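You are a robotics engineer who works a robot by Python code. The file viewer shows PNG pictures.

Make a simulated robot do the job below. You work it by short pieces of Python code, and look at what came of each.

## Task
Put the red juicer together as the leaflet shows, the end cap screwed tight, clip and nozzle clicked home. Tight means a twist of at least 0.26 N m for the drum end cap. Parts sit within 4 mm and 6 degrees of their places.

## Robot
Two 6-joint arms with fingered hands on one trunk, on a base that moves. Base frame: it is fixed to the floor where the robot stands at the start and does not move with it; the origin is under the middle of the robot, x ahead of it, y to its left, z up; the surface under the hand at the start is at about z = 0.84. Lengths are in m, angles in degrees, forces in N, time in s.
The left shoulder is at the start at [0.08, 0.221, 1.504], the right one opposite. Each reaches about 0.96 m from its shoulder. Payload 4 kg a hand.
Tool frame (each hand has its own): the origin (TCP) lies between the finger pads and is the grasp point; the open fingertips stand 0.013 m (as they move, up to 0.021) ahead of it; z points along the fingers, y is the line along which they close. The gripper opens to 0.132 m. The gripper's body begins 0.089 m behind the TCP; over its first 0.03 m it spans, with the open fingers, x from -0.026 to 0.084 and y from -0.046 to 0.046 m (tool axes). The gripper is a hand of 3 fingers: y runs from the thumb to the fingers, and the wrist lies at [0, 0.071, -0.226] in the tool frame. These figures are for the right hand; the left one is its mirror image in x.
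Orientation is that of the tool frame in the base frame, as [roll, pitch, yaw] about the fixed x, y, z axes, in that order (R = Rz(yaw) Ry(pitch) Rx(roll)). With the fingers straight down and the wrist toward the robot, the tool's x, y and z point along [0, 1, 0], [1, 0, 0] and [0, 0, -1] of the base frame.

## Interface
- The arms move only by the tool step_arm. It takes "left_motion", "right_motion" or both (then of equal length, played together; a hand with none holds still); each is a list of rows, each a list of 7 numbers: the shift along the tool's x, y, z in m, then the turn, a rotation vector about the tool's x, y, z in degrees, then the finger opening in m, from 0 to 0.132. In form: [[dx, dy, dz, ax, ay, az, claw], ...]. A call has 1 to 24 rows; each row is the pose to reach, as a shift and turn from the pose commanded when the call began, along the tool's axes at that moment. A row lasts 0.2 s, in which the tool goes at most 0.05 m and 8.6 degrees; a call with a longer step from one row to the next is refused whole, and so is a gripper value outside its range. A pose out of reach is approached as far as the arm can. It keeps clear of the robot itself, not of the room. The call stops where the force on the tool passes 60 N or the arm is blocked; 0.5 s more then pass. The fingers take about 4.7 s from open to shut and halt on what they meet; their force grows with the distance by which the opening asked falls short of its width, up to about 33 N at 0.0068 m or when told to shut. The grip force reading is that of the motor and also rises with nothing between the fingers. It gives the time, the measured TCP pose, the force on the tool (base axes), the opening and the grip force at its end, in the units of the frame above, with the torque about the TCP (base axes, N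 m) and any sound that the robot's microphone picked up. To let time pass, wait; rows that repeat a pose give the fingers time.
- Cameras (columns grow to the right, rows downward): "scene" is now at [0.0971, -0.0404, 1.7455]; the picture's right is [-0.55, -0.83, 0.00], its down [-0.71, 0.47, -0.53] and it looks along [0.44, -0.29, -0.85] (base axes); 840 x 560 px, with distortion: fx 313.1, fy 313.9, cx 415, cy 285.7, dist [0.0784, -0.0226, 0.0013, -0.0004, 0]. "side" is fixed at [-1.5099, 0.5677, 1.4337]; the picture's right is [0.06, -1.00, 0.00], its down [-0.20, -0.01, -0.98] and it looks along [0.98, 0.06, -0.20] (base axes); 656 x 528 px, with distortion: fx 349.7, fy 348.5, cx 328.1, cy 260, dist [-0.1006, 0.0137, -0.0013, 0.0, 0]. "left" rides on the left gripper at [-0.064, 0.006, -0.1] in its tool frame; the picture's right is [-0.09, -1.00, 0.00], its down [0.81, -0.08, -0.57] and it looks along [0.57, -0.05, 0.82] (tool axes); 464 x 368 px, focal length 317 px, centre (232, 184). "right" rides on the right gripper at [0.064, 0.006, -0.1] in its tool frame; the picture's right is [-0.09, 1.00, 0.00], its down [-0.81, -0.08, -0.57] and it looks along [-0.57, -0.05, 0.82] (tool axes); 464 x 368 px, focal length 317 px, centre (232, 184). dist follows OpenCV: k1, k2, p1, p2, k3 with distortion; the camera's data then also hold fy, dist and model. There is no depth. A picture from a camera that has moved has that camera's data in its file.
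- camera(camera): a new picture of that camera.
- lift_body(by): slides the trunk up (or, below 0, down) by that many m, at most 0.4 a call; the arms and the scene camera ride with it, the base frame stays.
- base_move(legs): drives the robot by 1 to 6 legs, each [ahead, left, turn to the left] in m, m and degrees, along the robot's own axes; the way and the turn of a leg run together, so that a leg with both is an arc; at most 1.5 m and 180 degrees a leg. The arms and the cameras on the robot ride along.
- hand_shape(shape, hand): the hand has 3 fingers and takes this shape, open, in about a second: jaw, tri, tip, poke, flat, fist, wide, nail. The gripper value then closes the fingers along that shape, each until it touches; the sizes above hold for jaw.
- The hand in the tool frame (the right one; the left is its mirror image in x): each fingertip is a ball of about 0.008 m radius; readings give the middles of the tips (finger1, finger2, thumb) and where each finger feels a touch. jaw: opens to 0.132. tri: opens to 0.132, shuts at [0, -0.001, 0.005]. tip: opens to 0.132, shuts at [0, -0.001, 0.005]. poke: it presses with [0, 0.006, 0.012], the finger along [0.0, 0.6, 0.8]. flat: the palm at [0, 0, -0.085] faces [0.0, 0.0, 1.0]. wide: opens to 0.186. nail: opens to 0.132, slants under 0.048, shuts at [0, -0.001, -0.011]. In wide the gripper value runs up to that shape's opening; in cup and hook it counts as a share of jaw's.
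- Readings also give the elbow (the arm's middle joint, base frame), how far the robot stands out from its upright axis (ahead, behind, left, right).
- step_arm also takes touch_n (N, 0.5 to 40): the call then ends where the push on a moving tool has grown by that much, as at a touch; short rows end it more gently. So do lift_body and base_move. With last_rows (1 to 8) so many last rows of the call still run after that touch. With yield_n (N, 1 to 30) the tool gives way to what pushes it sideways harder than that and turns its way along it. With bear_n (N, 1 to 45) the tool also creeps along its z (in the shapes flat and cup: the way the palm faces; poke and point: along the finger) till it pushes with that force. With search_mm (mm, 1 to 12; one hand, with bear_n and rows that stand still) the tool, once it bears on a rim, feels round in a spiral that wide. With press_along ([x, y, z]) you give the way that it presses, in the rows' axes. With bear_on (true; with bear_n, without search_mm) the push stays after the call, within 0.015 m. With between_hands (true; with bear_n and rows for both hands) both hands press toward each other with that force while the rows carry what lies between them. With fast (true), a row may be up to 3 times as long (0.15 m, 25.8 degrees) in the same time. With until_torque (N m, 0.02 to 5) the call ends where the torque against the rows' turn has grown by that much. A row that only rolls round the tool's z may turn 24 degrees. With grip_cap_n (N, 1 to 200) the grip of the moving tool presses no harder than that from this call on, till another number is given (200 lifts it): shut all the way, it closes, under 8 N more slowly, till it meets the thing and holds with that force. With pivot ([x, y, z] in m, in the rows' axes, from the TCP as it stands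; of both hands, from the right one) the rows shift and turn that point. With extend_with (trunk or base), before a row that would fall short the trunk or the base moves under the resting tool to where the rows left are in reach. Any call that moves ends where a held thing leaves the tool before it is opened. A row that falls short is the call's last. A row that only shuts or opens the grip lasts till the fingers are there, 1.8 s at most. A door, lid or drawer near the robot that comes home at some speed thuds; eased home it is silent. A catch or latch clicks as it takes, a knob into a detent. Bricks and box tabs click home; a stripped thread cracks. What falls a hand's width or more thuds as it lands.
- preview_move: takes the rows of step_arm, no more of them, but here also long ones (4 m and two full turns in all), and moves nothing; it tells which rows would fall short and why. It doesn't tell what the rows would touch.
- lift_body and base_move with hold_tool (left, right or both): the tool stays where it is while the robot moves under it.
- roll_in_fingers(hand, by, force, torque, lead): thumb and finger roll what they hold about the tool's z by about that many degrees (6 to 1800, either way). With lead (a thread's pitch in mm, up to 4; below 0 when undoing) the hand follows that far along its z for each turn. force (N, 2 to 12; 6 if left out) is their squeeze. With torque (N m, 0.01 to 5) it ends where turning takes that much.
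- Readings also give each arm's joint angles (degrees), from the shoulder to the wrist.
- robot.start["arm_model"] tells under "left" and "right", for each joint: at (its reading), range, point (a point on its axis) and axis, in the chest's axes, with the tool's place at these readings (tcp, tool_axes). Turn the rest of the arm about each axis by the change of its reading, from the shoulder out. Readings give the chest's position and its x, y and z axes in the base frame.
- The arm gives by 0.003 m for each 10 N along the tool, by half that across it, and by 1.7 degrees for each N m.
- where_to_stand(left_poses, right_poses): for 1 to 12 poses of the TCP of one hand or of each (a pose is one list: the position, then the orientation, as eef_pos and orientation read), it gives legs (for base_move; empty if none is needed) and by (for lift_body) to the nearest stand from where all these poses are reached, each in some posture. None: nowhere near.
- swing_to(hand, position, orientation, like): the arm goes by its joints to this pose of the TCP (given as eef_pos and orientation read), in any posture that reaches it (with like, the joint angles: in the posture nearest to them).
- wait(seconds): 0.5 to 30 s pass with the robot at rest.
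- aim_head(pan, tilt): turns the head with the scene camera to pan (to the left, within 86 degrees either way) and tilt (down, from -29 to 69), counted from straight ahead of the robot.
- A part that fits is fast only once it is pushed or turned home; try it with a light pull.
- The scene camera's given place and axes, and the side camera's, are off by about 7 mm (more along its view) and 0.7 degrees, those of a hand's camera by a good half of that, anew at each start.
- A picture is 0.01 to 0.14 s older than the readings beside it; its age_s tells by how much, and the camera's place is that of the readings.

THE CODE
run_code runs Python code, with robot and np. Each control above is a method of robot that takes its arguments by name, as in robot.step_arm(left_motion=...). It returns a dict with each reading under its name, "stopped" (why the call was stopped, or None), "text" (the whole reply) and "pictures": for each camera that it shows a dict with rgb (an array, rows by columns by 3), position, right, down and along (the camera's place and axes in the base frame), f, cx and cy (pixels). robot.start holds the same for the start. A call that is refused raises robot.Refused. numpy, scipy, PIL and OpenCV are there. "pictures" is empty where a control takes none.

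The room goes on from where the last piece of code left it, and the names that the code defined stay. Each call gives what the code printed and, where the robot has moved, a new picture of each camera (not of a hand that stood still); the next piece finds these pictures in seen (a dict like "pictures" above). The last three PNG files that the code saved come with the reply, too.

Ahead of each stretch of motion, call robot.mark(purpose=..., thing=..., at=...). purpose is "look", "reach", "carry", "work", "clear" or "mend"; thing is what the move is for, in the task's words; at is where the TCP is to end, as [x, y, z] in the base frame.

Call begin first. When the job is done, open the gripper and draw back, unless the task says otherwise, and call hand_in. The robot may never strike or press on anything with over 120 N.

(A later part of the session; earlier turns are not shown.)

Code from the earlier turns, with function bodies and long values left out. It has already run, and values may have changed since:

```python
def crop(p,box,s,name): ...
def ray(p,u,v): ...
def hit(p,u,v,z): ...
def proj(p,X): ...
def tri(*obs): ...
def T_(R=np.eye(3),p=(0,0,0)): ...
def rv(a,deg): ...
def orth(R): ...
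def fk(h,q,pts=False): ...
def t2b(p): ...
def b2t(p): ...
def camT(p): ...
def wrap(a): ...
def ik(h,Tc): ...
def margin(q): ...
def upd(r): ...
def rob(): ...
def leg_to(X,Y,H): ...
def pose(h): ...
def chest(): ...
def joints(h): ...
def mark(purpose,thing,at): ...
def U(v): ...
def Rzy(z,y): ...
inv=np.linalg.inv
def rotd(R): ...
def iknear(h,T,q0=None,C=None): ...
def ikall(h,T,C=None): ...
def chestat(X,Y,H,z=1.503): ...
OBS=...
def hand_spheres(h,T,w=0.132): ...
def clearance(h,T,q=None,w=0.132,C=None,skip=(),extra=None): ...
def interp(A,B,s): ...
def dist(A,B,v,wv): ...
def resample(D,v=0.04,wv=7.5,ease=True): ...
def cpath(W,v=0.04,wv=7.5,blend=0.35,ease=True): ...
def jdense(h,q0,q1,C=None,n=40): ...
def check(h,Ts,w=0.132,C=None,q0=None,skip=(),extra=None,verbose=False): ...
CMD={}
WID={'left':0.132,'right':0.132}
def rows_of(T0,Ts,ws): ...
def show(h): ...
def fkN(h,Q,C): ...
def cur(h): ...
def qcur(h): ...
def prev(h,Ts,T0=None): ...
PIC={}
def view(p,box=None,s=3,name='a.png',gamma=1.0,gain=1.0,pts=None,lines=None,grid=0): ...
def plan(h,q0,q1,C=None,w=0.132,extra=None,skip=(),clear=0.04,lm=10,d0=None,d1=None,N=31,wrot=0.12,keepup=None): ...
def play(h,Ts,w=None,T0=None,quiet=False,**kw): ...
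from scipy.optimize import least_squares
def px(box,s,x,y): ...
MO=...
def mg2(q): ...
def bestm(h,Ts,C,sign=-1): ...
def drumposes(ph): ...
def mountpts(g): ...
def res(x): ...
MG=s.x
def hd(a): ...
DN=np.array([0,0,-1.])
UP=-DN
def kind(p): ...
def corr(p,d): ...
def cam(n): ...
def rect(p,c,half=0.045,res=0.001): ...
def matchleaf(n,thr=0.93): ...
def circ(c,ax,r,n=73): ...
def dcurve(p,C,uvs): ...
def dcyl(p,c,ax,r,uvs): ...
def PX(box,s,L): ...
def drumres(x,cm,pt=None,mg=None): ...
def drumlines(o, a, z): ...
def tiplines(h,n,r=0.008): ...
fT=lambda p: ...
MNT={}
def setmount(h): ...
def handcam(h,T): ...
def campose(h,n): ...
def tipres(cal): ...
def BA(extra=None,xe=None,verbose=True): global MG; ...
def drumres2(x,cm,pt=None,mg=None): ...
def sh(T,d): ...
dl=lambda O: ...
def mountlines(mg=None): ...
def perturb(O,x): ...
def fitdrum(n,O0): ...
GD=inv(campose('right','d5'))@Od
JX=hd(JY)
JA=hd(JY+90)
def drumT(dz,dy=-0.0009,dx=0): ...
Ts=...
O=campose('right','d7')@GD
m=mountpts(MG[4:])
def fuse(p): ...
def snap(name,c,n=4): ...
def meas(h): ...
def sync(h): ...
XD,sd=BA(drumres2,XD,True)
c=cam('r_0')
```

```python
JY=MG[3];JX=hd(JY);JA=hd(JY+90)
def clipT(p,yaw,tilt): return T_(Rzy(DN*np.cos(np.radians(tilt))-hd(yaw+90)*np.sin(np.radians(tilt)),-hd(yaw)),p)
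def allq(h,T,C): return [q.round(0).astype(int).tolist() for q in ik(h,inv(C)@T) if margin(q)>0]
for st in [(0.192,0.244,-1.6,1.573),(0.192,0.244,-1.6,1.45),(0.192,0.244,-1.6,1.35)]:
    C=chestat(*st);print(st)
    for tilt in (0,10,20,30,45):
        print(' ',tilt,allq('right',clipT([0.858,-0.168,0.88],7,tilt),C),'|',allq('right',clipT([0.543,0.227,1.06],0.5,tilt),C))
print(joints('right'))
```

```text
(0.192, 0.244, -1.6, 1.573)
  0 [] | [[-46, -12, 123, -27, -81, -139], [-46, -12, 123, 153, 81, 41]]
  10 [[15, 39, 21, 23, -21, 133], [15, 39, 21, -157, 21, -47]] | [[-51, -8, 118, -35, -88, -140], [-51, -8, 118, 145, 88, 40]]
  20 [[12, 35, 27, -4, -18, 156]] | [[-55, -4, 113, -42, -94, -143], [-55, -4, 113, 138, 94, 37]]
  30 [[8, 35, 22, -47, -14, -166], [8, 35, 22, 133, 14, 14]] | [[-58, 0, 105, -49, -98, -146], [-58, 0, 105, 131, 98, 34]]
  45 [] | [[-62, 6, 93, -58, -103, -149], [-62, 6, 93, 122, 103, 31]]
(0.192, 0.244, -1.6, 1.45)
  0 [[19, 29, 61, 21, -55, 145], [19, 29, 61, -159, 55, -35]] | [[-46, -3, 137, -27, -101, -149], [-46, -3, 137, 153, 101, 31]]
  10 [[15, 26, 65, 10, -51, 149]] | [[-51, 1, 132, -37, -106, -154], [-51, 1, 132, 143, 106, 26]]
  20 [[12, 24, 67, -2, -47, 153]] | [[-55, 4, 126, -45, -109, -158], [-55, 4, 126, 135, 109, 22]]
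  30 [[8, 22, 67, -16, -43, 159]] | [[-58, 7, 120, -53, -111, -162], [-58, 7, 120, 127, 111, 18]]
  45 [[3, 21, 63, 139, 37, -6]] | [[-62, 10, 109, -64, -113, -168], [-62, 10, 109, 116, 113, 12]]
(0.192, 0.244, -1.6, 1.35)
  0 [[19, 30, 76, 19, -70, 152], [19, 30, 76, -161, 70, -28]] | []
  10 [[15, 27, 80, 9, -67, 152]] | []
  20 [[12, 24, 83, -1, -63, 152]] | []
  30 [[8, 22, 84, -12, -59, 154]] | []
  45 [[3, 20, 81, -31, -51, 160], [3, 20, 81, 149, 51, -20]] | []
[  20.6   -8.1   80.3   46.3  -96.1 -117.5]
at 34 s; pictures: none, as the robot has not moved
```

```python
OBS['drum']=([.508,.133,.95],[.578,.225,1.03]);OBS['chute']=([.521,.16,1.0],[.565,.204,1.11])
T0=sync('right');T1=sh(T0,-JA*0.03+UP*0.003)
Tpc=clipT([0.858,-0.168,1.04],7,0);qs=ikall('right',Tpc);print(qs)
D=plan('right',iknear('right',T1),qs[0],w=0.09,clear=0.045,lm=10,d0=[0,-1,0.3])
Ts=resample([T0]+D,0.045,8);check('right',Ts,w=0.09,verbose=True);prev('right',Ts)
```

```text
[array([ 19.2834,  28.8045,  67.5173,  20.2103, -60.9818, 148.0385]), array([  19.2834,   28.8045,   67.5173, -159.7897,   60.9818,  -31.9615])]
0 [0.5433 0.1132 0.9914] [  24.   -6.   78.   45.  -98. -120.] (0.0096, 'drum', 2)
1 [0.5454 0.0983 0.9958] [  27.   -7.   81.   43. -100. -115.] (0.0224, 'drum', 2)
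2 [0.5482 0.0891 0.9999] [  29.   -9.   84.   41. -102. -107.] (0.0314, 'drum', 2)
3 [0.5524 0.08   1.0032] [  31.  -10.   87.   40. -103. -100.] (0.0385, 'cap', 13)
4 [0.5585 0.0707 1.0058] [  32.  -11.   90.   40. -104.  -93.] (0.0434, 'cap', 13)
5 [0.5668 0.0613 1.0076] [  34.  -12.   91.   40. -105.  -85.] (0.0481, 'cap', 13)
6 [0.5771 0.0517 1.0088] [  35.  -12.   93.   41. -105.  -78.] (0.0523, 'cap', 13)
7 [0.589  0.0419 1.0093] [  35.  -13.   93.   43. -105.  -70.] (0.0561, 'cap', 13)
8 [0.602  0.0319 1.0095] [  36.  -12.   93.   44. -104.  -62.] (0.0597, 'cap', 13)
9 [0.6153 0.0217 1.0095] [  36.  -12.   94.   46. -103.  -54.] (0.0596, 'leaf2', 1)
10 [0.6285 0.0114 1.0094] [  36.  -12.   94.   48. -102.  -45.] (0.0578, 'leaf1', 2)
11 [0.6412 0.001  1.0094] [  35.  -12.   95.   50. -101.  -36.] (0.052, 'leaf1', 2)
12 [ 0.653  -0.0093  1.0098] [ 34. -12.  95.  51. -99. -27.] (0.0501, 'leaf1', 2)
13 [ 0.6641 -0.0197  1.0106] [ 34. -11.  96.  52. -98. -18.] (0.0525, 'leaf1', 2)
14 [ 0.6746 -0.0301  1.0119] [ 33. -11.  98.  52. -96.  -9.] (0.0487, 'leaf2', 2)
15 [ 0.6849 -0.0406  1.0134] [ 31. -10.  99.  53. -94.   1.] (0.0436, 'leaf2', 2)
16 [ 0.6954 -0.0508  1.0149] [ 30.  -9.  99.  53. -92.  11.] (0.0426, 'leaf2', 2)
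17 [ 0.7063 -0.0606  1.0162] [ 29.  -8. 100.  53. -89.  20.] (0.0466, 'leaf2', 2)
18 [ 0.7177 -0.0697  1.0172] [ 28.  -6.  99.  52. -87.  29.] (0.0517, 'leaf2', 5)
19 [ 0.7294 -0.0781  1.018 ] [ 26.  -5.  99.  52. -84.  39.] (0.0576, 'leaf2', 5)
20 [ 0.7412 -0.0858  1.0189] [ 25.  -3.  98.  51. -82.  48.] (0.0619, 'leaf3', 5)
21 [ 0.7529 -0.0929  1.02  ] [ 24.  -0.  97.  50. -79.  57.] (0.0651, 'leaf3', 5)
22 [ 0.7644 -0.0998  1.0214] [ 23.   2.  95.  48. -77.  66.] (0.0726, 'leaf3', 5)
23 [ 0.7754 -0.1066  1.0233] [ 22.   4.  94.  46. -75.  75.] (0.0811, 'leaf3', 5)
24 [ 0.7859 -0.1136  1.0255] [ 21.   7.  92.  44. -72.  84.] (0.0843, 'clear', 1)
25 [ 0.7959 -0.121   1.0278] [ 20.   9.  90.  41. -70.  93.] (0.0876, 'clear', 1)
26 [ 0.8054 -0.1286  1.0299] [ 20.  12.  88.  38. -68. 102.] (0.091, 'clear', 1)
27 [ 0.8148 -0.1363  1.0317] [ 19.  15.  85.  34. -67. 110.] (0.0933, 'clear', 2)
28 [ 0.8241 -0.1439  1.0331] [ 19.  18.  82.  31. -65. 119.] (0.0915, 'wall', 2)
29 [ 0.8337 -0.1512  1.0345] [ 19.  21.  78.  28. -64. 127.] (0.0781, 'wall', 5)
30 [ 0.8436 -0.1581  1.0361] [ 19.  24.  74.  25. -63. 136.] (0.0645, 'wall', 5)
31 [ 0.854  -0.1644  1.0386] [ 19.  27.  70.  22. -61. 144.] (0.0513, 'wall', 5)
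32 [ 0.8595 -0.1674  1.0403] [ 19.  29.  68.  20. -61. 148.] (0.0449, 'wall', 5)
rows 33 margin (10.2, 6) clear (0.0096, 'drum', 2, 0) max joint step 9.6 end [ 19.  29.  68.  20. -61. 148.]
right hand would fall short: row 18 (row 18: the arm is stretched; short by 0.019 m and 228.0 degrees; another posture of the arm reaches the last pose; with extend_with the robot looks for a place from which the rows are in reach)
at 34 s; pictures: scene, side
```

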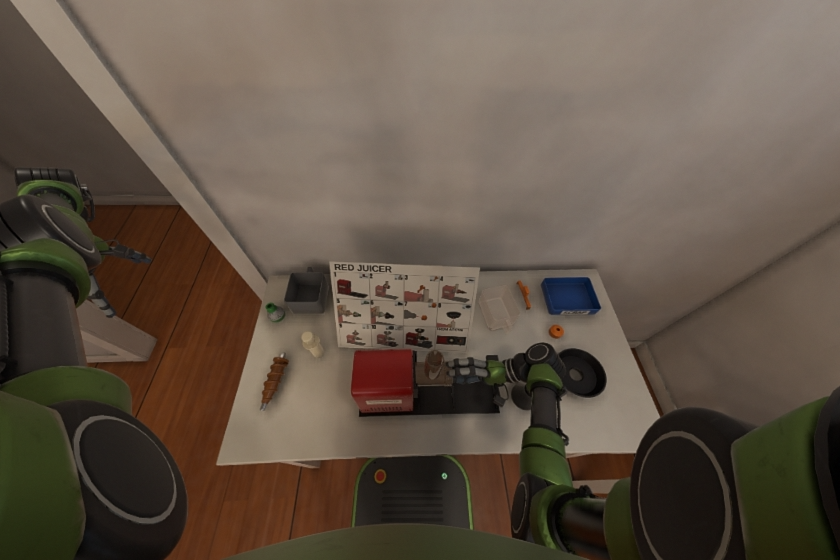

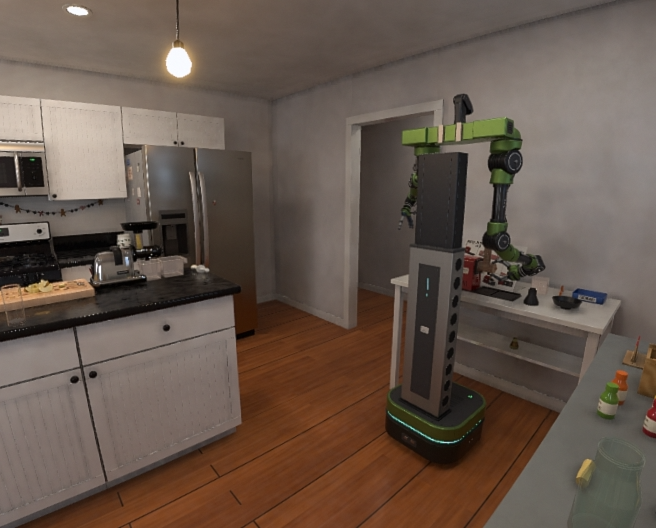

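```python
def rows_of(T0,Ts,ws):
    out=[];last=np.zeros(3)
    for T,w in zip(Ts,ws):
        D=inv(T0)@T;v=rotd(D[:3,:3]);n=np.linalg.norm(v)
        if n>90 and np.linalg.norm(v-last)>180: v=v*(n-360)/n
        last=v;out.append([float(x) for x in (*D[:3,3],*v,w)])
    return out
prev('right',Ts)
mark('clear','drum',Ts[8][:3,3])
r=play('right',[T0]+Ts[:9],w=[0.08]+list(np.linspace(0.085,0.12,9)))
if not r['bad']:
    snap('d8','right',4)
    mark('reach','clip',[0.858,-0.168,0.88])
    r=upd(robot.hand_shape(shape='tip',hand='right'));WID['right']=0.132;print(r['right_fingertips'])
    r=play('right',Ts[9:],w=np.maximum(0.055,np.linspace(0.127,0.02,24)))
    print(r['right_fingertips'])
    snap('c1','right',4)
    view(PIC['d8'],None,2.5,'a.png',gamma=0.6);view(PIC['c1'],None,3,'b.png',gamma=0.7)
```

```text
every row is in reach
right t 38.0 stopped: None | p [0.6027 0.0313 1.0102] z [ 0.654  0.729 -0.205] y [ 0.572 -0.298  0.764] | F [ 0.5  0.8 -0.5] M [ 0.06 -0.03  0.  ] w 0.12 g 0.1 q [  36.4  -12.9   94.3   44.2 -104.6  -62. ]
   > right joints allow a turn about the tool's z of: [20.0, -80.0]
   err [ 0.7 -0.5  0.7] [0.03 0.01 0.02]
[[0.0122, 0.0738, 0.005], [-0.0116, 0.0736, 0.0041], [0.0001, -0.0745, 0.0037]]
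right t 44.1 stopped: None | p [ 0.8622 -0.1665  1.0427] z [ 0.006 -0.003 -1.   ] y [-0.992 -0.127 -0.005] | F [ 0.3 -0.5 -1.3] M [0.03 0.03 0.02] w 0.0548 g 0.1 q [ 19.1  28.1  69.6  19.9 -62.1 148.4]
   > right joints allow a turn about the tool's z of: [10.0, -90.0]
   err [2.7 1.  2.4] [-0.19  0.06  0.29]
[[0.0126, 0.0349, 0.0045], [-0.0119, 0.0346, 0.0047], [0.0004, -0.0354, 0.0041]]
at 44 s; pictures: scene, right, side, a.png, b.png
```

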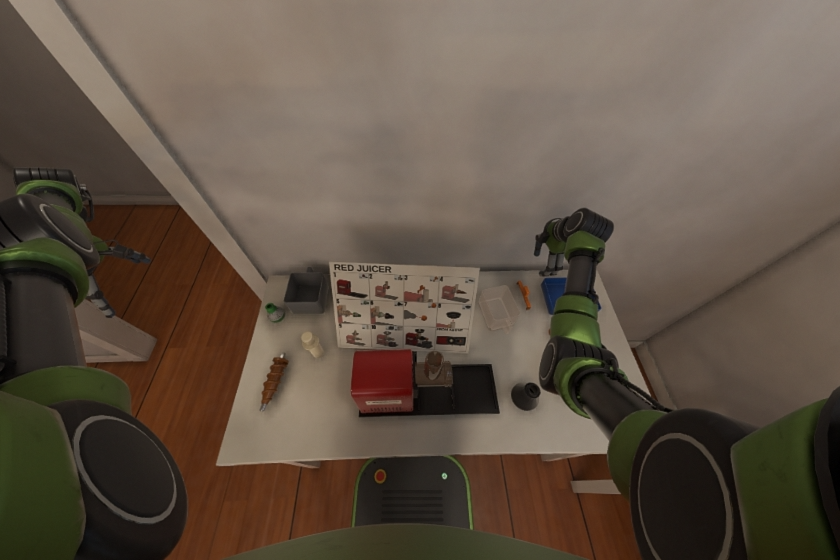

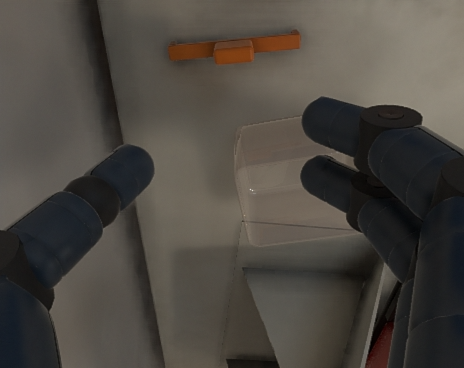

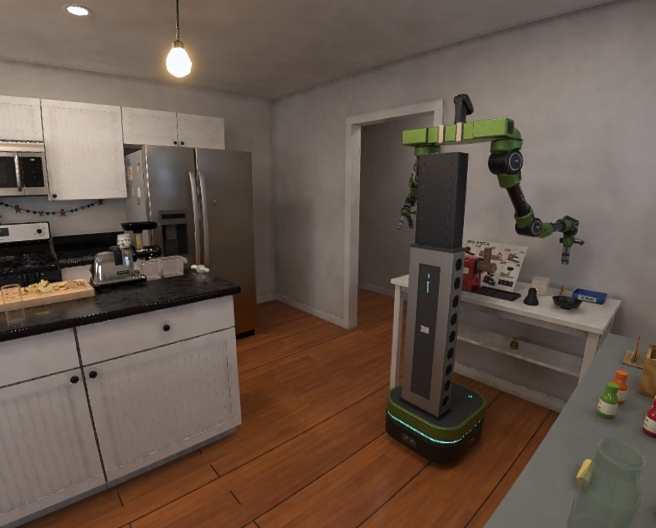

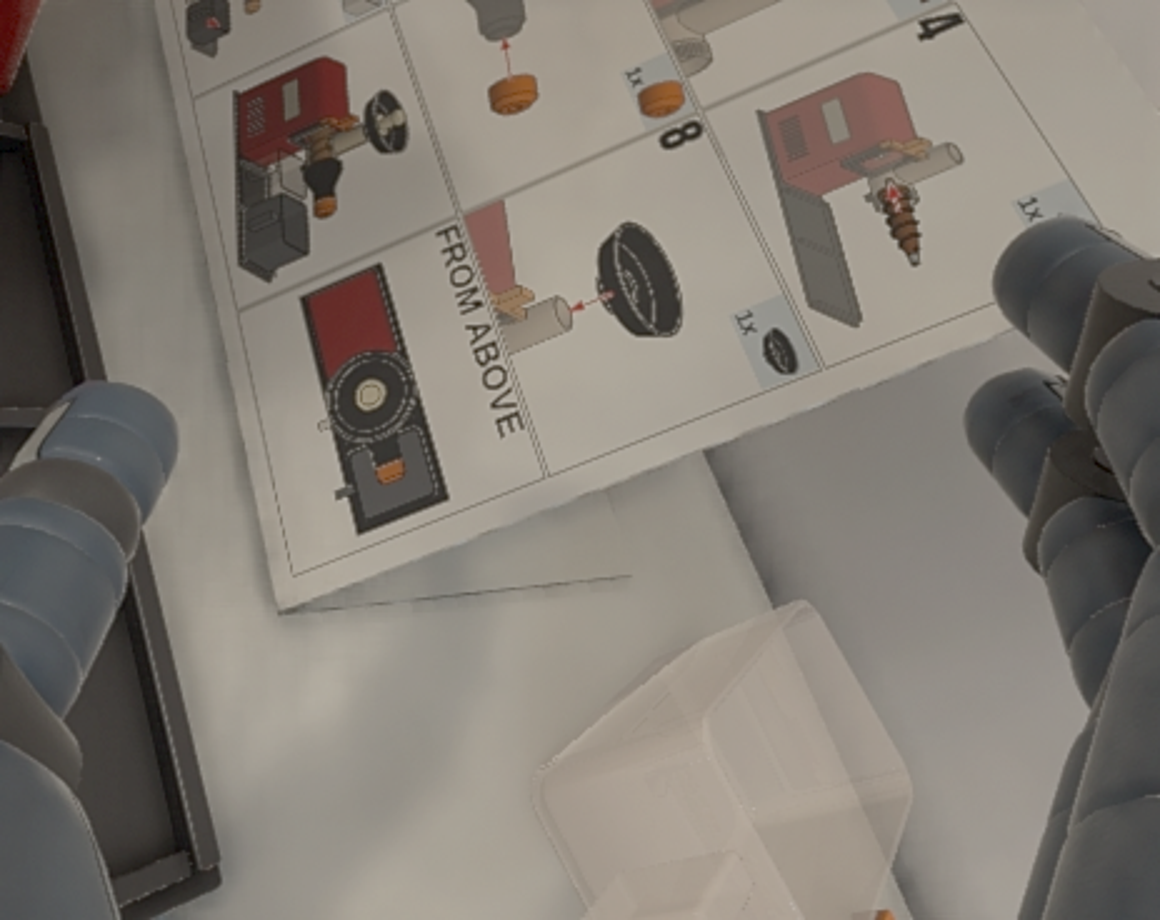

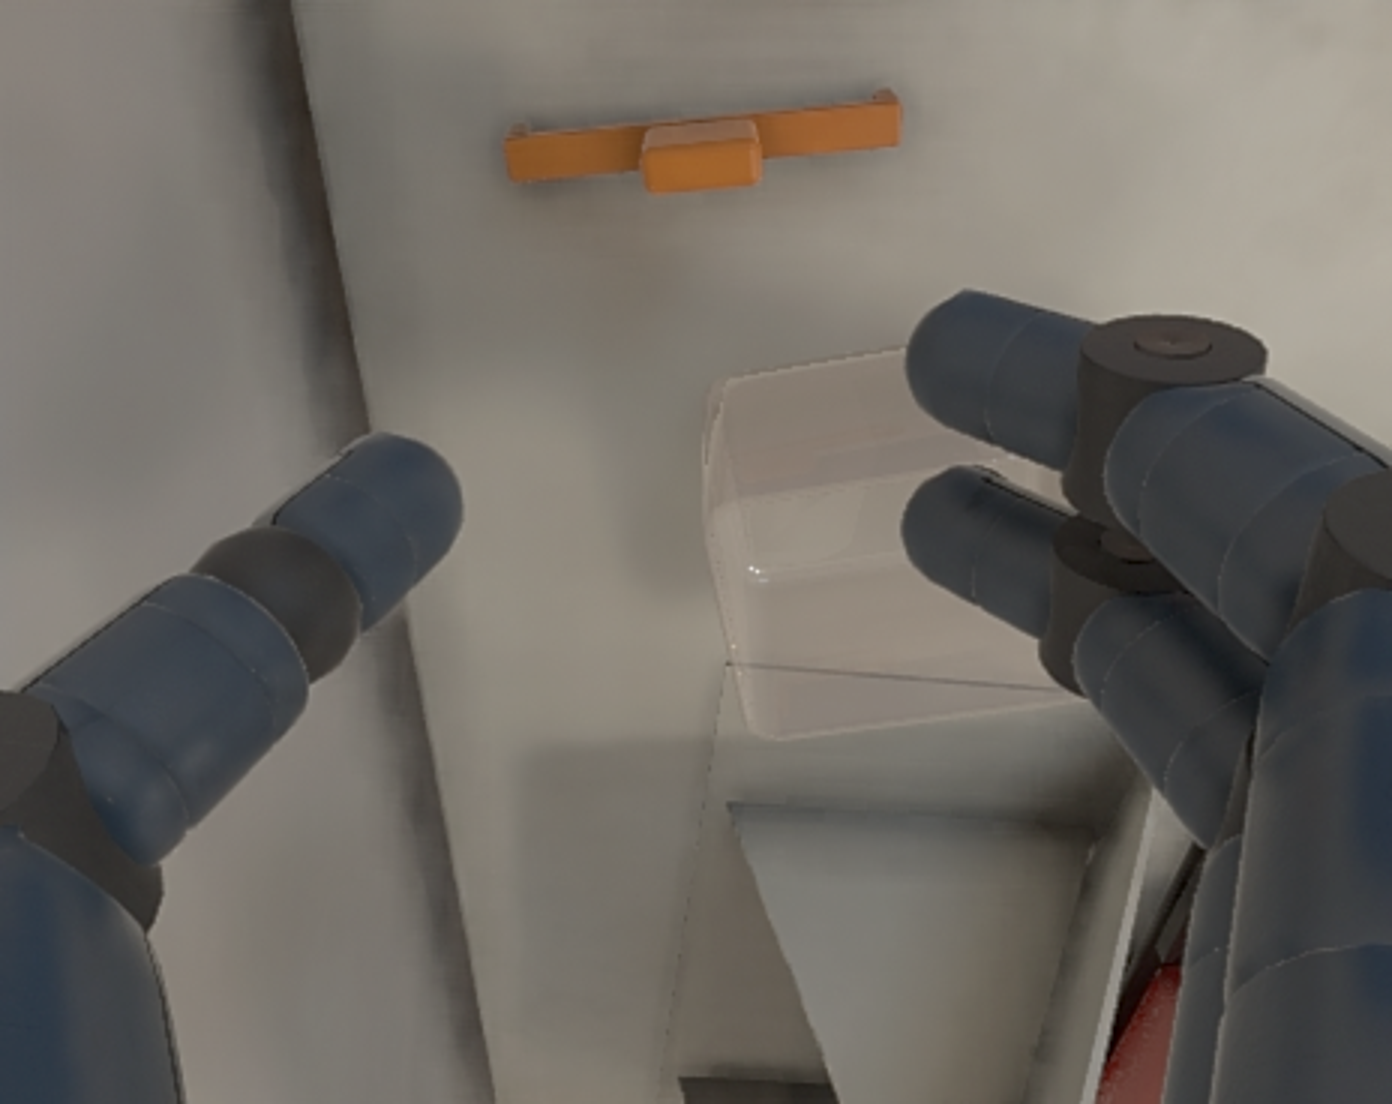

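```python
mark('reach','clip',[0.858,-0.168,0.88])
r=upd(robot.lift_body(by=-0.085));CMD.clear();show('right');print(chest()[:3,3])
snap('c2','right',4)
view(PIC['c2'],(120,40,350,140),7,'a.png',gamma=0.7);view(PIC['c1'],(160,20,310,75),9,'b.png',gamma=0.7)
```

```text
right t 45.8 stopped: None | p [ 0.861  -0.167   0.9569] z [ 0.008 -0.004 -1.   ] y [-0.992 -0.129 -0.007] | F [ 0.2  0.2 -0.1] M [-0.02 -0.02 -0.01] w 0.0548 g 0.1 q [ 19.1  28.1  69.6  19.9 -62.  148.2]
[0.1977 0.2445 1.4887]
at 46 s; pictures: scene, right, left, side, a.png, b.png
```

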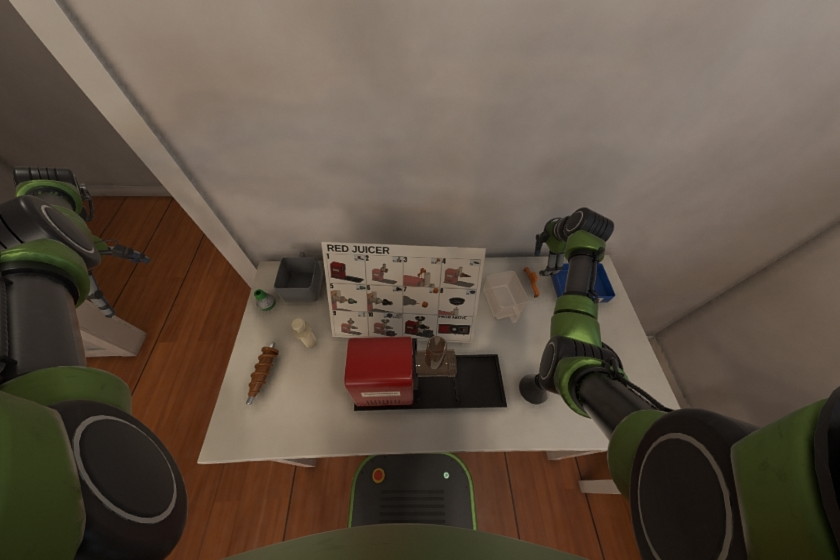

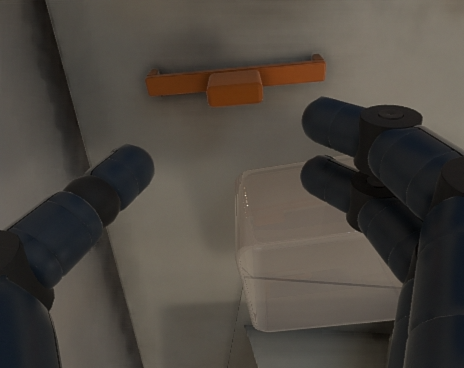

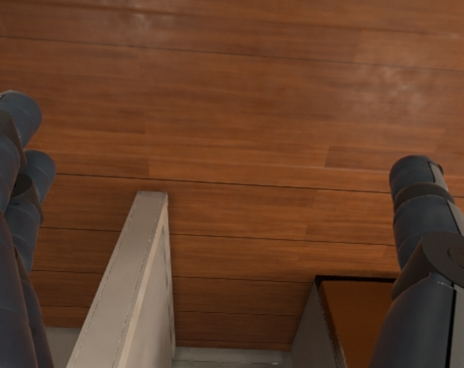

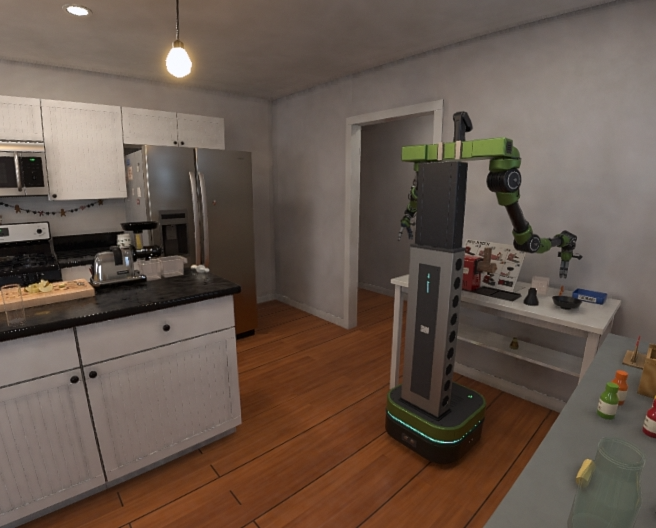

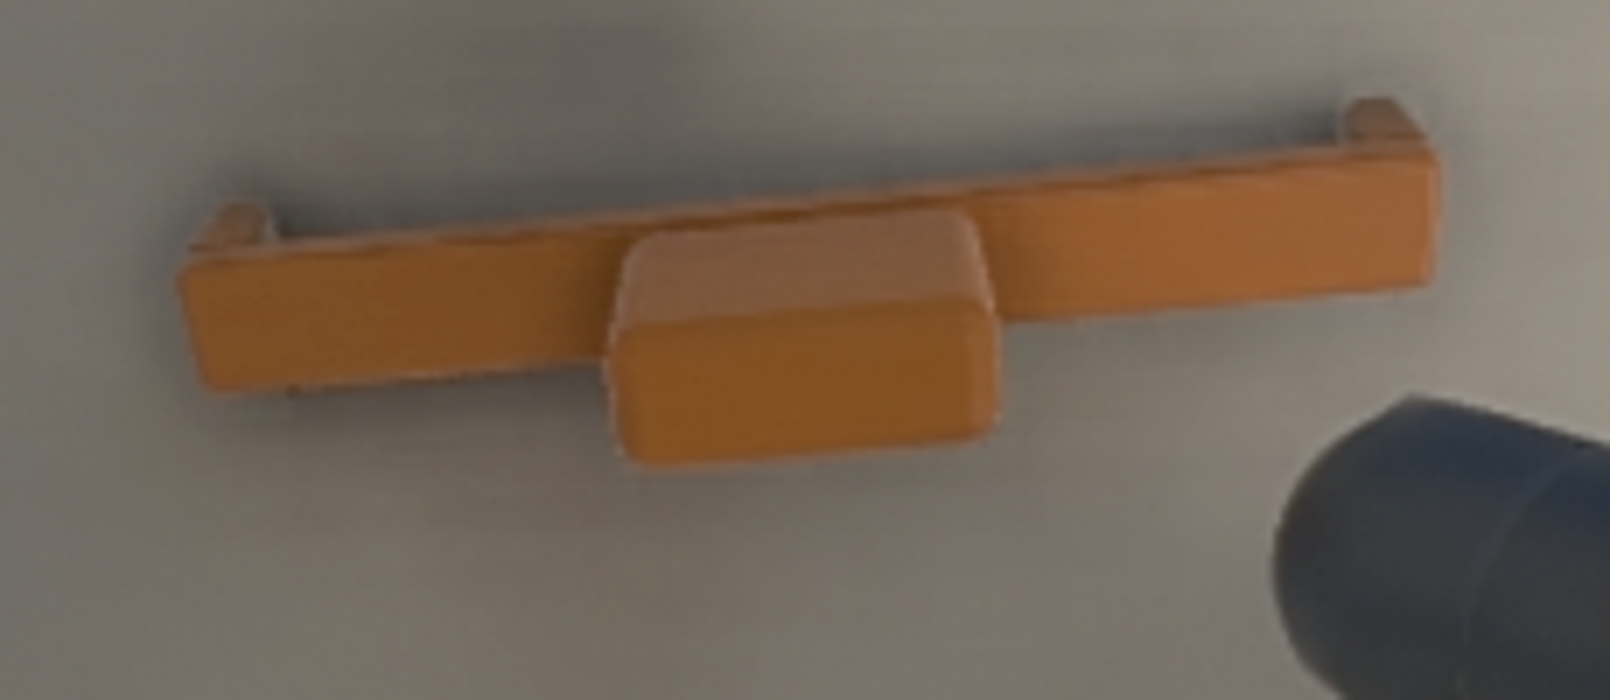

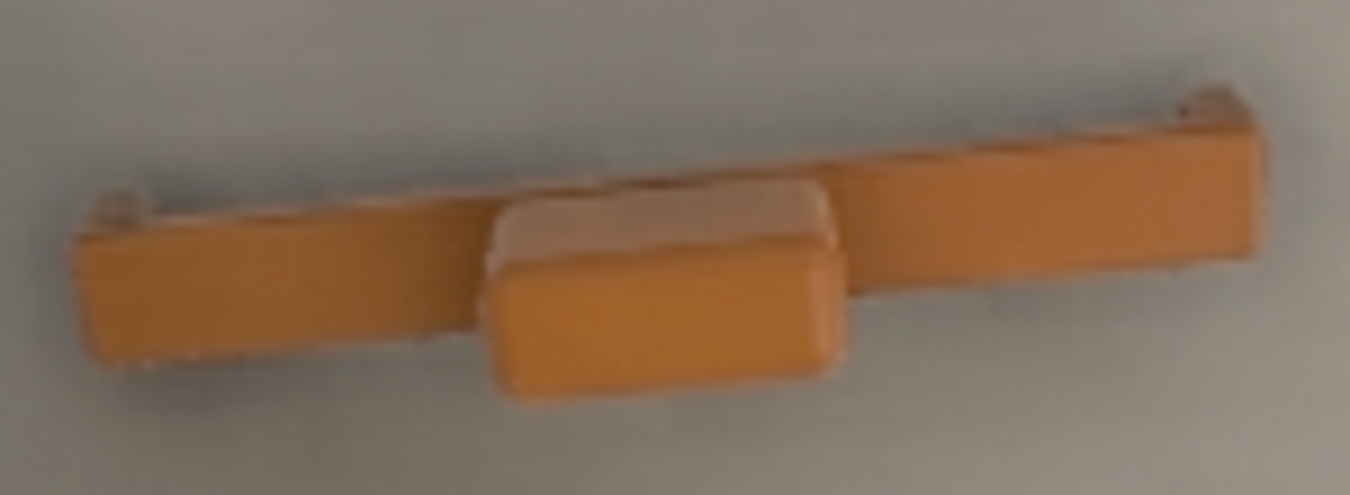

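```python
def clippts(g):
    hl,hw,zb,tl,tw,zt,il=g;m={}
    for a,sa in (('f',1),('n',-1)):
        for b,sb in (('l',1),('r',-1)):
            m['b'+a+b]=(sa*hl,sb*hw,zb);m['t'+a+b]=(sa*tl,sb*tw,zt);m['o'+a+b]=(sa*hl,sb*hw,0);m['i'+a+b]=(sa*il,sb*hw,0);m['s'+a+b]=(sa*tl,sb*tw,zb)
    return m
CO={'c2':{k:px((120,40),7,*v) for k,v in dict(bfr=(176,262),bfl=(203,394),bnr=(1441,151),bnl=(1433,285),ofr=(216,205),onr=(1396,96),ifr=(265,200),inr=(1345,100),tfr=(604,332),tfl=(620,470),tnr=(999,293),tnl=(1002,436),sfr=(630,235),snr=(970,205)).items()},
'c1':{k:px((160,20),9,*v) for k,v in dict(bfr=(72,238),bfl=(90,368),bnr=(1268,128),bnl=(1260,257),tfr=(480,268),tfl=(500,410),tnr=(845,236),tnl=(847,376)).items()},
'r_0':{k:px((140,35),10,*v) for k,v in dict(bnl=(155,138),bnr=(103,238),bfl=(1098,706),bfr=(1046,797),tnl=(470,455),tnr=(430,542),tfr=(708,704),tfl=(762,605)).items()}}
def fitmodel(obs,fn,x0,prior=None,s=0.5):
    names=list(obs);nx=len(x0)
    def f(x):
        R=[x[nx:]/np.tile([.5,.5,.5,.08,.08,.08],len(names))]
        for i,n in enumerate(names): R.append(fn(x[:nx],corr(cam(n),x[nx+6*i:nx+6*i+6]),obs[n])/s)
        if prior: R.append(prior(x[:nx]))
        return np.concatenate(R)
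    r=least_squares(f,np.r_[x0,np.zeros(6*len(names))],loss='soft_l1',f_scale=2)
    sd=np.sqrt(np.diag(np.linalg.pinv(r.jac.T@r.jac)))[:nx];print(r.x[:nx].round(2),'\n+-',sd.round(2),'max res px',(np.abs(r.fun[6*len(names):]).max()*s).round(1),'nz',np.abs(r.x[nx:]).max().round(2));return r.x[:nx]
def fclip(x,c,o):
    m=clippts(x[4:]*1e-3);R=rv(UP,x[3]);return (proj(c,[x[:3]*1e-3+R@np.array(m[k]) for k in o])-list(o.values())).ravel()
XC=fitmodel(CO,fclip,[858,-168,840,7,54,6,20,15,6,45,49])
XC=fitmodel(CO,fclip,XC,prior=lambda x:[(x[2]-840)/1.0])
```

```text
[ 858.69 -168.98  840.58    6.8    54.26    5.7    18.83   14.83    5.35   46.66   49.94] 
+- [0.38 0.4  1.58 0.11 0.32 0.11 0.77 0.13 0.11 0.84 0.41] max res px 1.4 nz 0.44
[ 858.69 -168.95  840.17    6.8    54.33    5.7    18.94   14.85    5.36   46.8    50.03] 
+- [0.38 0.39 0.85 0.11 0.23 0.11 0.7  0.11 0.11 0.69 0.31] max res px 1.4 nz 0.43
at 46 s; pictures: none, as the robot has not moved
```

```python
OC=T_(rv(UP,XC[3]),XC[:3]*1e-3)
def cliplines(O):
    m=clippts(XC[4:]*1e-3);f=lambda s:np.array([O[:3,3]+O[:3,:3]@np.array(m[k]) for k in s.split()])
    return [f('ofr bfr bfl bnl bnr onr bnr bfr'),f('sfr tfr tfl tnl tnr snr tnr tfr')]
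sync('right')
Tg=clipT(OC[:3,3]+UP*0.0405+hd(XC[3])*0.002,XC[3],0)
Ts=cpath([cur('right'),Tg],v=0.022)
r=play('right',Ts,w=np.linspace(0.052,0.042,len(Ts)))
snap('c3','right',4);print(meas('right')[:3,3]-Tg[:3,3])
view(cam('c3'),(80,70,400,240),4.5,'a.png',gamma=0.7,lines=cliplines(OC)+tiplines('right','c3'))
```

```text
right t 47.3 stopped: None | p [ 0.8605 -0.1686  0.879 ] z [ 0.001  0.004 -1.   ] y [-0.994 -0.111 -0.002] | F [ 0.1  1.1 -0.5] M [-0.01  0.03  0.  ] w 0.0431 g 0.2 q [ 19.3  29.9  53.6  23.2 -48.9 143. ]
   > right joints allow a turn about the tool's z of: [20.0, -50.0]
   err [-0.1  0.1 -1.7] [ 0.21 -0.08 -0.4 ]
[ 0.0008 -0.0001 -0.0013]
at 47 s; pictures: scene, right, side, a.png
```

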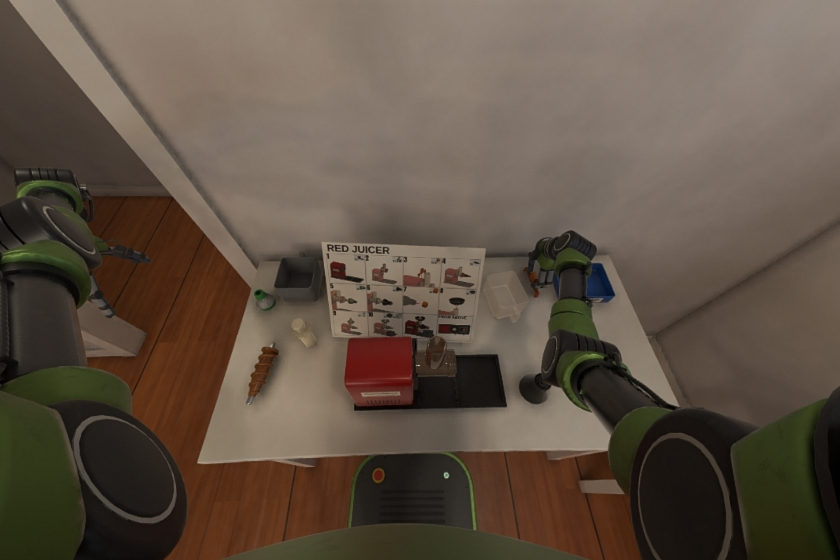

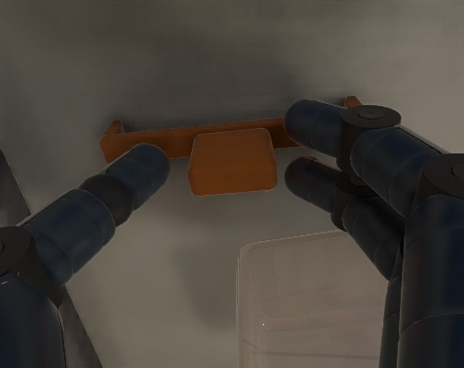

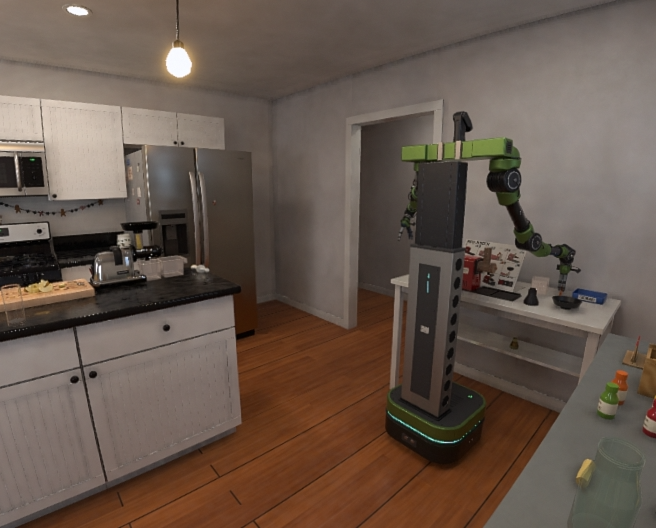

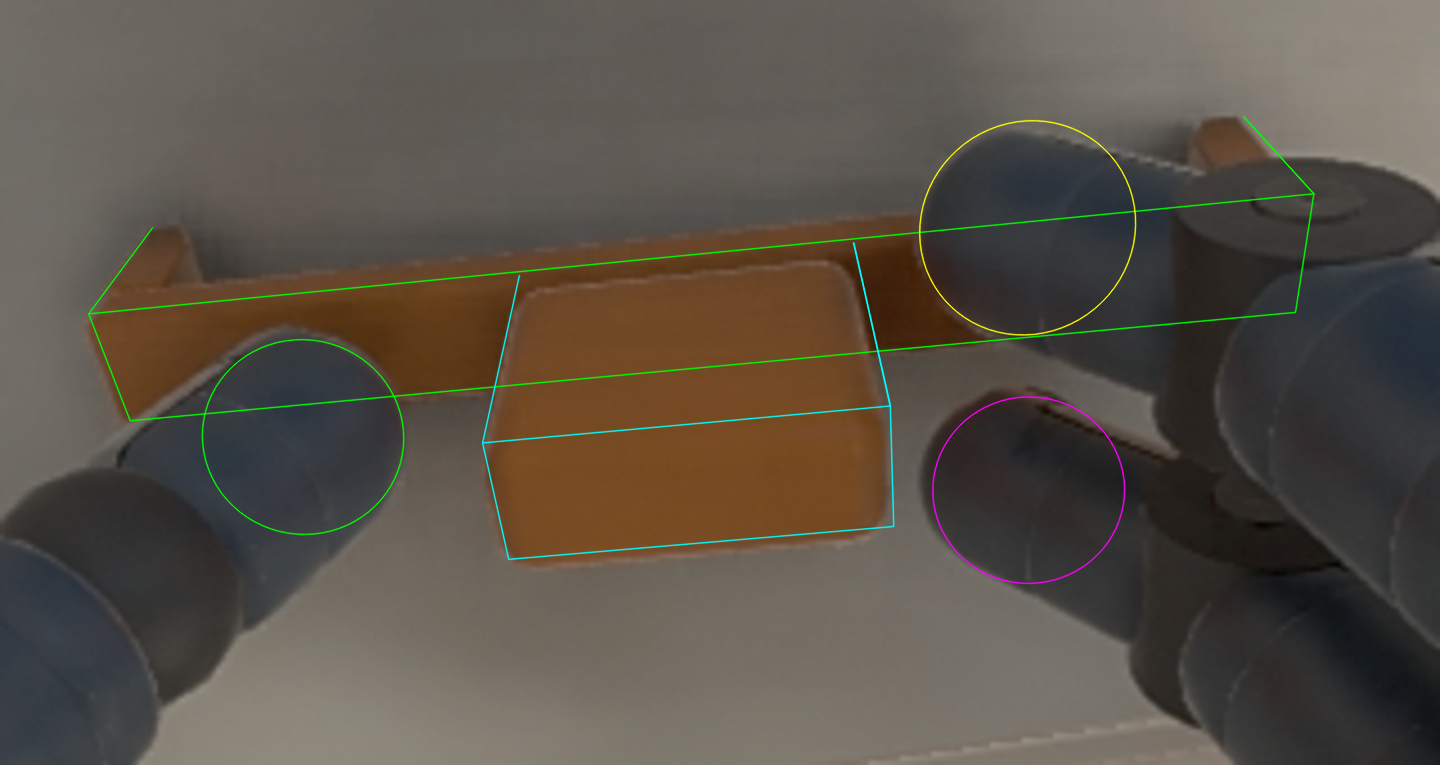

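```python
Tg2=sh(Tg,[-0.0004,0.0006,0.0015])
r=play('right',[Tg2,Tg2,Tg2],w=[0.037,0.016,0.016],grip_cap_n=10)
print(r['right_fingertips'])
snap('c4','right',4)
view(cam('c4'),(80,70,400,240),4.5,'a.png',gamma=0.7,lines=cliplines(OC))
```

```text
right t 48.9 stopped: None | p [ 0.8621 -0.1667  0.8795] z [ 0.003  0.004 -1.   ] y [-0.994 -0.111 -0.003] | F [ 0.1  0.1 -0.1] M [ 0.01 -0.05  0.01] w 0.0251 g 7.5 q [ 19.2  29.8  54.   23.  -49.2 143.3]
   > left_mean force: [0.33, -0.26, -0.09]
   > right_mean force: [0.1, -0.12, 0.0]
   > right_touch: [[0.007, 0.0177, 0.0052], [-0.0051, 0.0172, 0.0041], [0.0004, -0.0124, 0.0028]]
   > right joints allow a turn about the tool's z of: [20.0, -50.0]
   err [ 1.8  1.4 -2.7] [ 0.22 -0.18 -0.4 ]
[[0.0114, 0.0203, 0.005], [-0.0123, 0.0162, 0.0041], [0.0001, -0.0192, 0.003]]
at 49 s; pictures: scene, right, side, a.png
```

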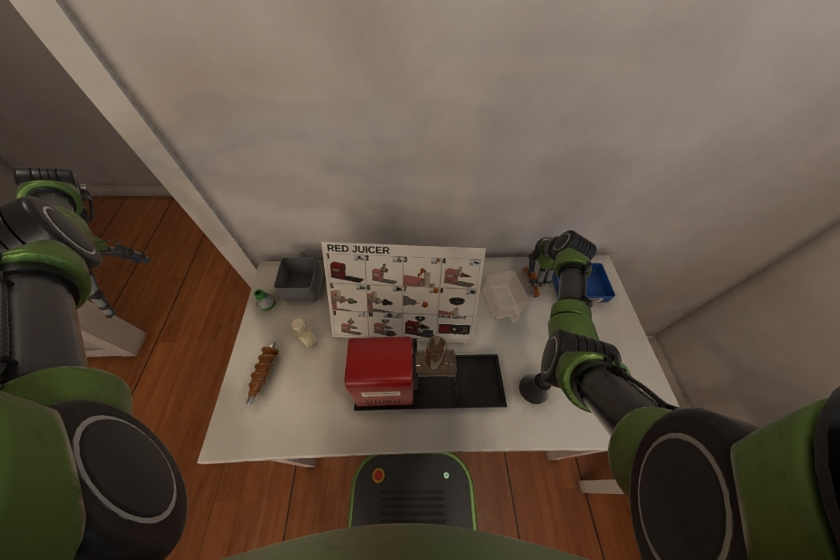

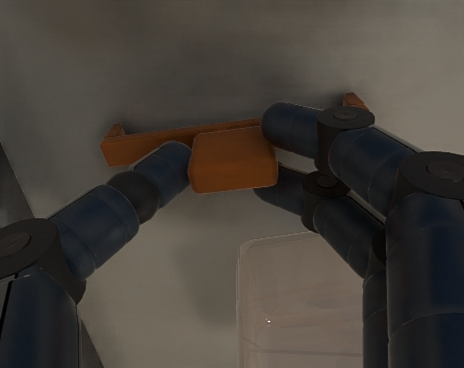

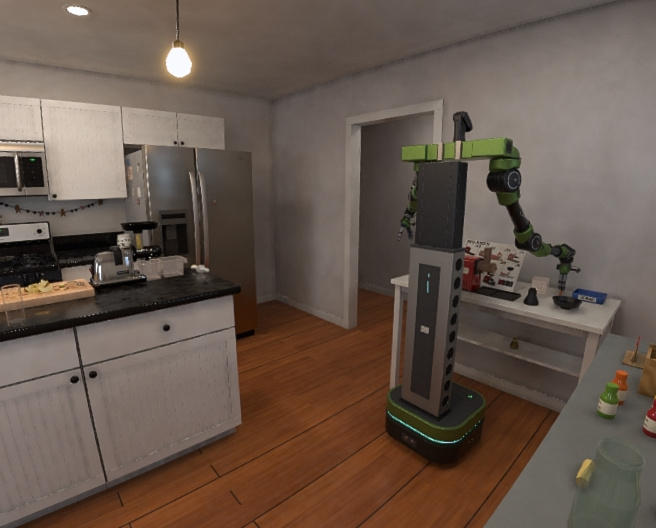

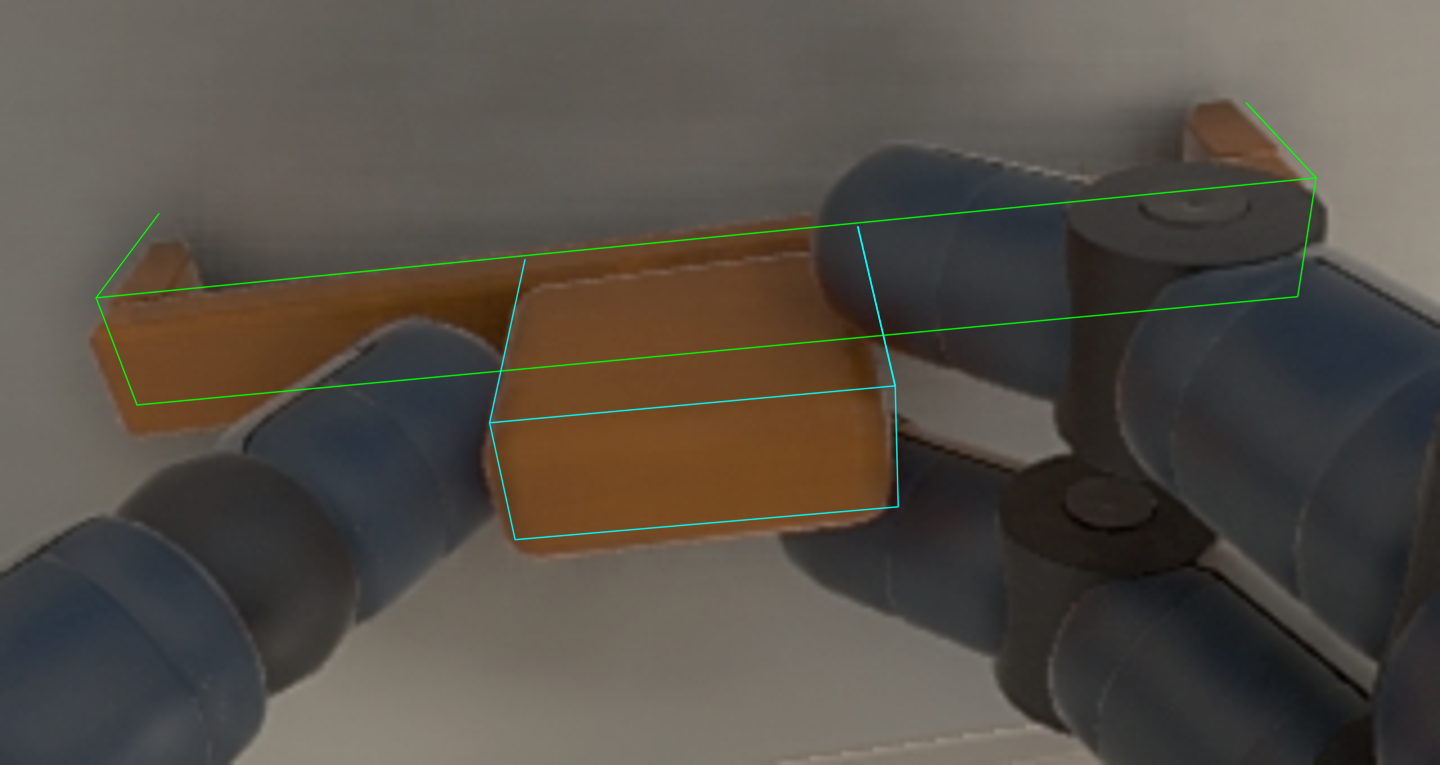

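```python
EXC=[(0,b,0.03,0.012) for b in (-.05,-.025,0,.025,.05)]
ZR=MG[2]+MG[9]
def clipplace(dz,tilt=0): return clipT(np.r_[MG[:2],ZR]-JA*0.0062+UP*(0.0395-0.014+dz)+JX*0.0025,JY,tilt)
Tpp=clipplace(0.04);print(Tpp[:3,3],ikall('right',Tpp),ikall('right',clipplace(0)))
OBS['tray']=([.78,-.40,.84],[.93,-.22,.885])
T0=cur('right');T1=sh(T0,[0,0,0.03])
qB=[q for q in ikall('right',Tpp) if q[4]>0][0]
D=plan('right',iknear('right',T1),qB,w=0.03,extra=EXC,clear=0.035,lm=8,d0=UP)
Ts=resample([T0]+D,0.04,7);check('right',Ts,w=0.03,extra=EXC,verbose=True);prev('right',Ts)
```

```text
[0.5455 0.2259 1.1   ] [array([ -45.8446,   -2.6984,  137.2461,  -27.2411, -101.5994, -149.6968]), array([-45.8446,  -2.6984, 137.2461, 152.7589, 101.5994,  30.3032])] [array([ -45.8311,   -6.7876,  133.3728,  -26.722 ,  -94.4965, -146.0598]), array([-45.8311,  -6.7876, 133.3728, 153.278 ,  94.4965,  33.9402])]
0 [ 0.8613 -0.1677  0.902 ] [ 19.  30.  57.  22. -52. 144.] (0.0197, 'table', 23)
1 [ 0.8625 -0.1675  0.9177] [ 20.  26.  65.  25. -51. 142.] (0.0312, 'table', 23)
2 [ 0.8609 -0.1669  0.9282] [ 20.  21.  72.  29. -48. 139.] (0.0337, 'tray', 23)
3 [ 0.8562 -0.1648  0.9408] [ 21.  16.  79.  33. -44. 134.] (0.0358, 'tray', 23)
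4 [ 0.8488 -0.161   0.9543] [ 21.  11.  85.  37. -39. 129.] (0.0351, 'clear', 1)
5 [ 0.8391 -0.1553  0.9679] [ 21.   6.  90.  42. -33. 123.] (0.034, 'clear', 1)
6 [ 0.8274 -0.1477  0.9816] [ 20.   2.  94.  48. -27. 116.] (0.0351, 'clear', 1)
7 [ 0.8134 -0.138   0.9956] [ 18.  -3.  98.  54. -19. 108.] (0.034, 'clear', 23)
8 [ 0.7969 -0.1256  1.0103] [ 14.  -8. 102.  64.  -9.  98.] (0.0301, 'clear', 23)
9 [ 0.7779 -0.1083  1.0258] [  8. -12. 105.  66.   3.  96.] (0.0314, 'clear', 23)
10 [ 0.7579 -0.0818  1.0411] [  0. -15. 109.  85.  17.  78.] (0.043, 'clear', 23)
11 [ 0.7382 -0.0499  1.0538] [ -9. -16. 114.  97.  31.  67.] (0.0544, 'chute', 18)
12 [ 0.7155 -0.0192  1.0643] [-17. -16. 119. 106.  46.  58.] (0.0304, 'chute', 18)
13 [0.6924 0.0068 1.0725] [-24. -14. 122. 111.  59.  50.] (0.0339, 'leaf2', 1)
14 [0.6735 0.0329 1.0793] [-30. -10. 124. 114.  72.  45.] (0.0323, 'leaf2', 22)
15 [0.6609 0.067  1.0868] [-34.  -5. 124. 116.  83.  40.] (0.0283, 'leaf3', 19)
16 [0.6558 0.1053 1.0955] [-37.   0. 123. 119.  92.  38.] (0.034, 'leaf3', 19)
17 [0.6538 0.1437 1.1052] [-40.   5. 122. 123.  98.  37.] (0.0351, 'chute', 3)
18 [0.6504 0.1819 1.1151] [-42.   9. 121. 127. 102.  37.] (0.032, 'motor', 23)
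19 [0.6404 0.2138 1.121 ] [-43.  10. 122. 133. 104.  36.] (0.0269, 'chute', 23)
20 [0.6219 0.2308 1.1192] [-44.   9. 125. 139. 104.  35.] (0.0264, 'chute', 23)
21 [0.5958 0.2346 1.1119] [-45.   5. 129. 144. 103.  33.] (0.0141, 'chute', 0)
22 [0.5642 0.2298 1.1035] [-46.   0. 135. 150. 102.  31.] (0.0058, 'chute', 0)
23 [0.5472 0.2256 1.1002] [-46.  -3. 137. 153. 101.  30.] (0.0004, 'chute', 0)
rows 24 margin (9.8, 23) clear (0.0004, 'chute', 0, 23) max joint step 19.2 end [-46.  -3. 137. 153. 101.  30.]
every row is in reach
at 49 s; pictures: scene, side
```

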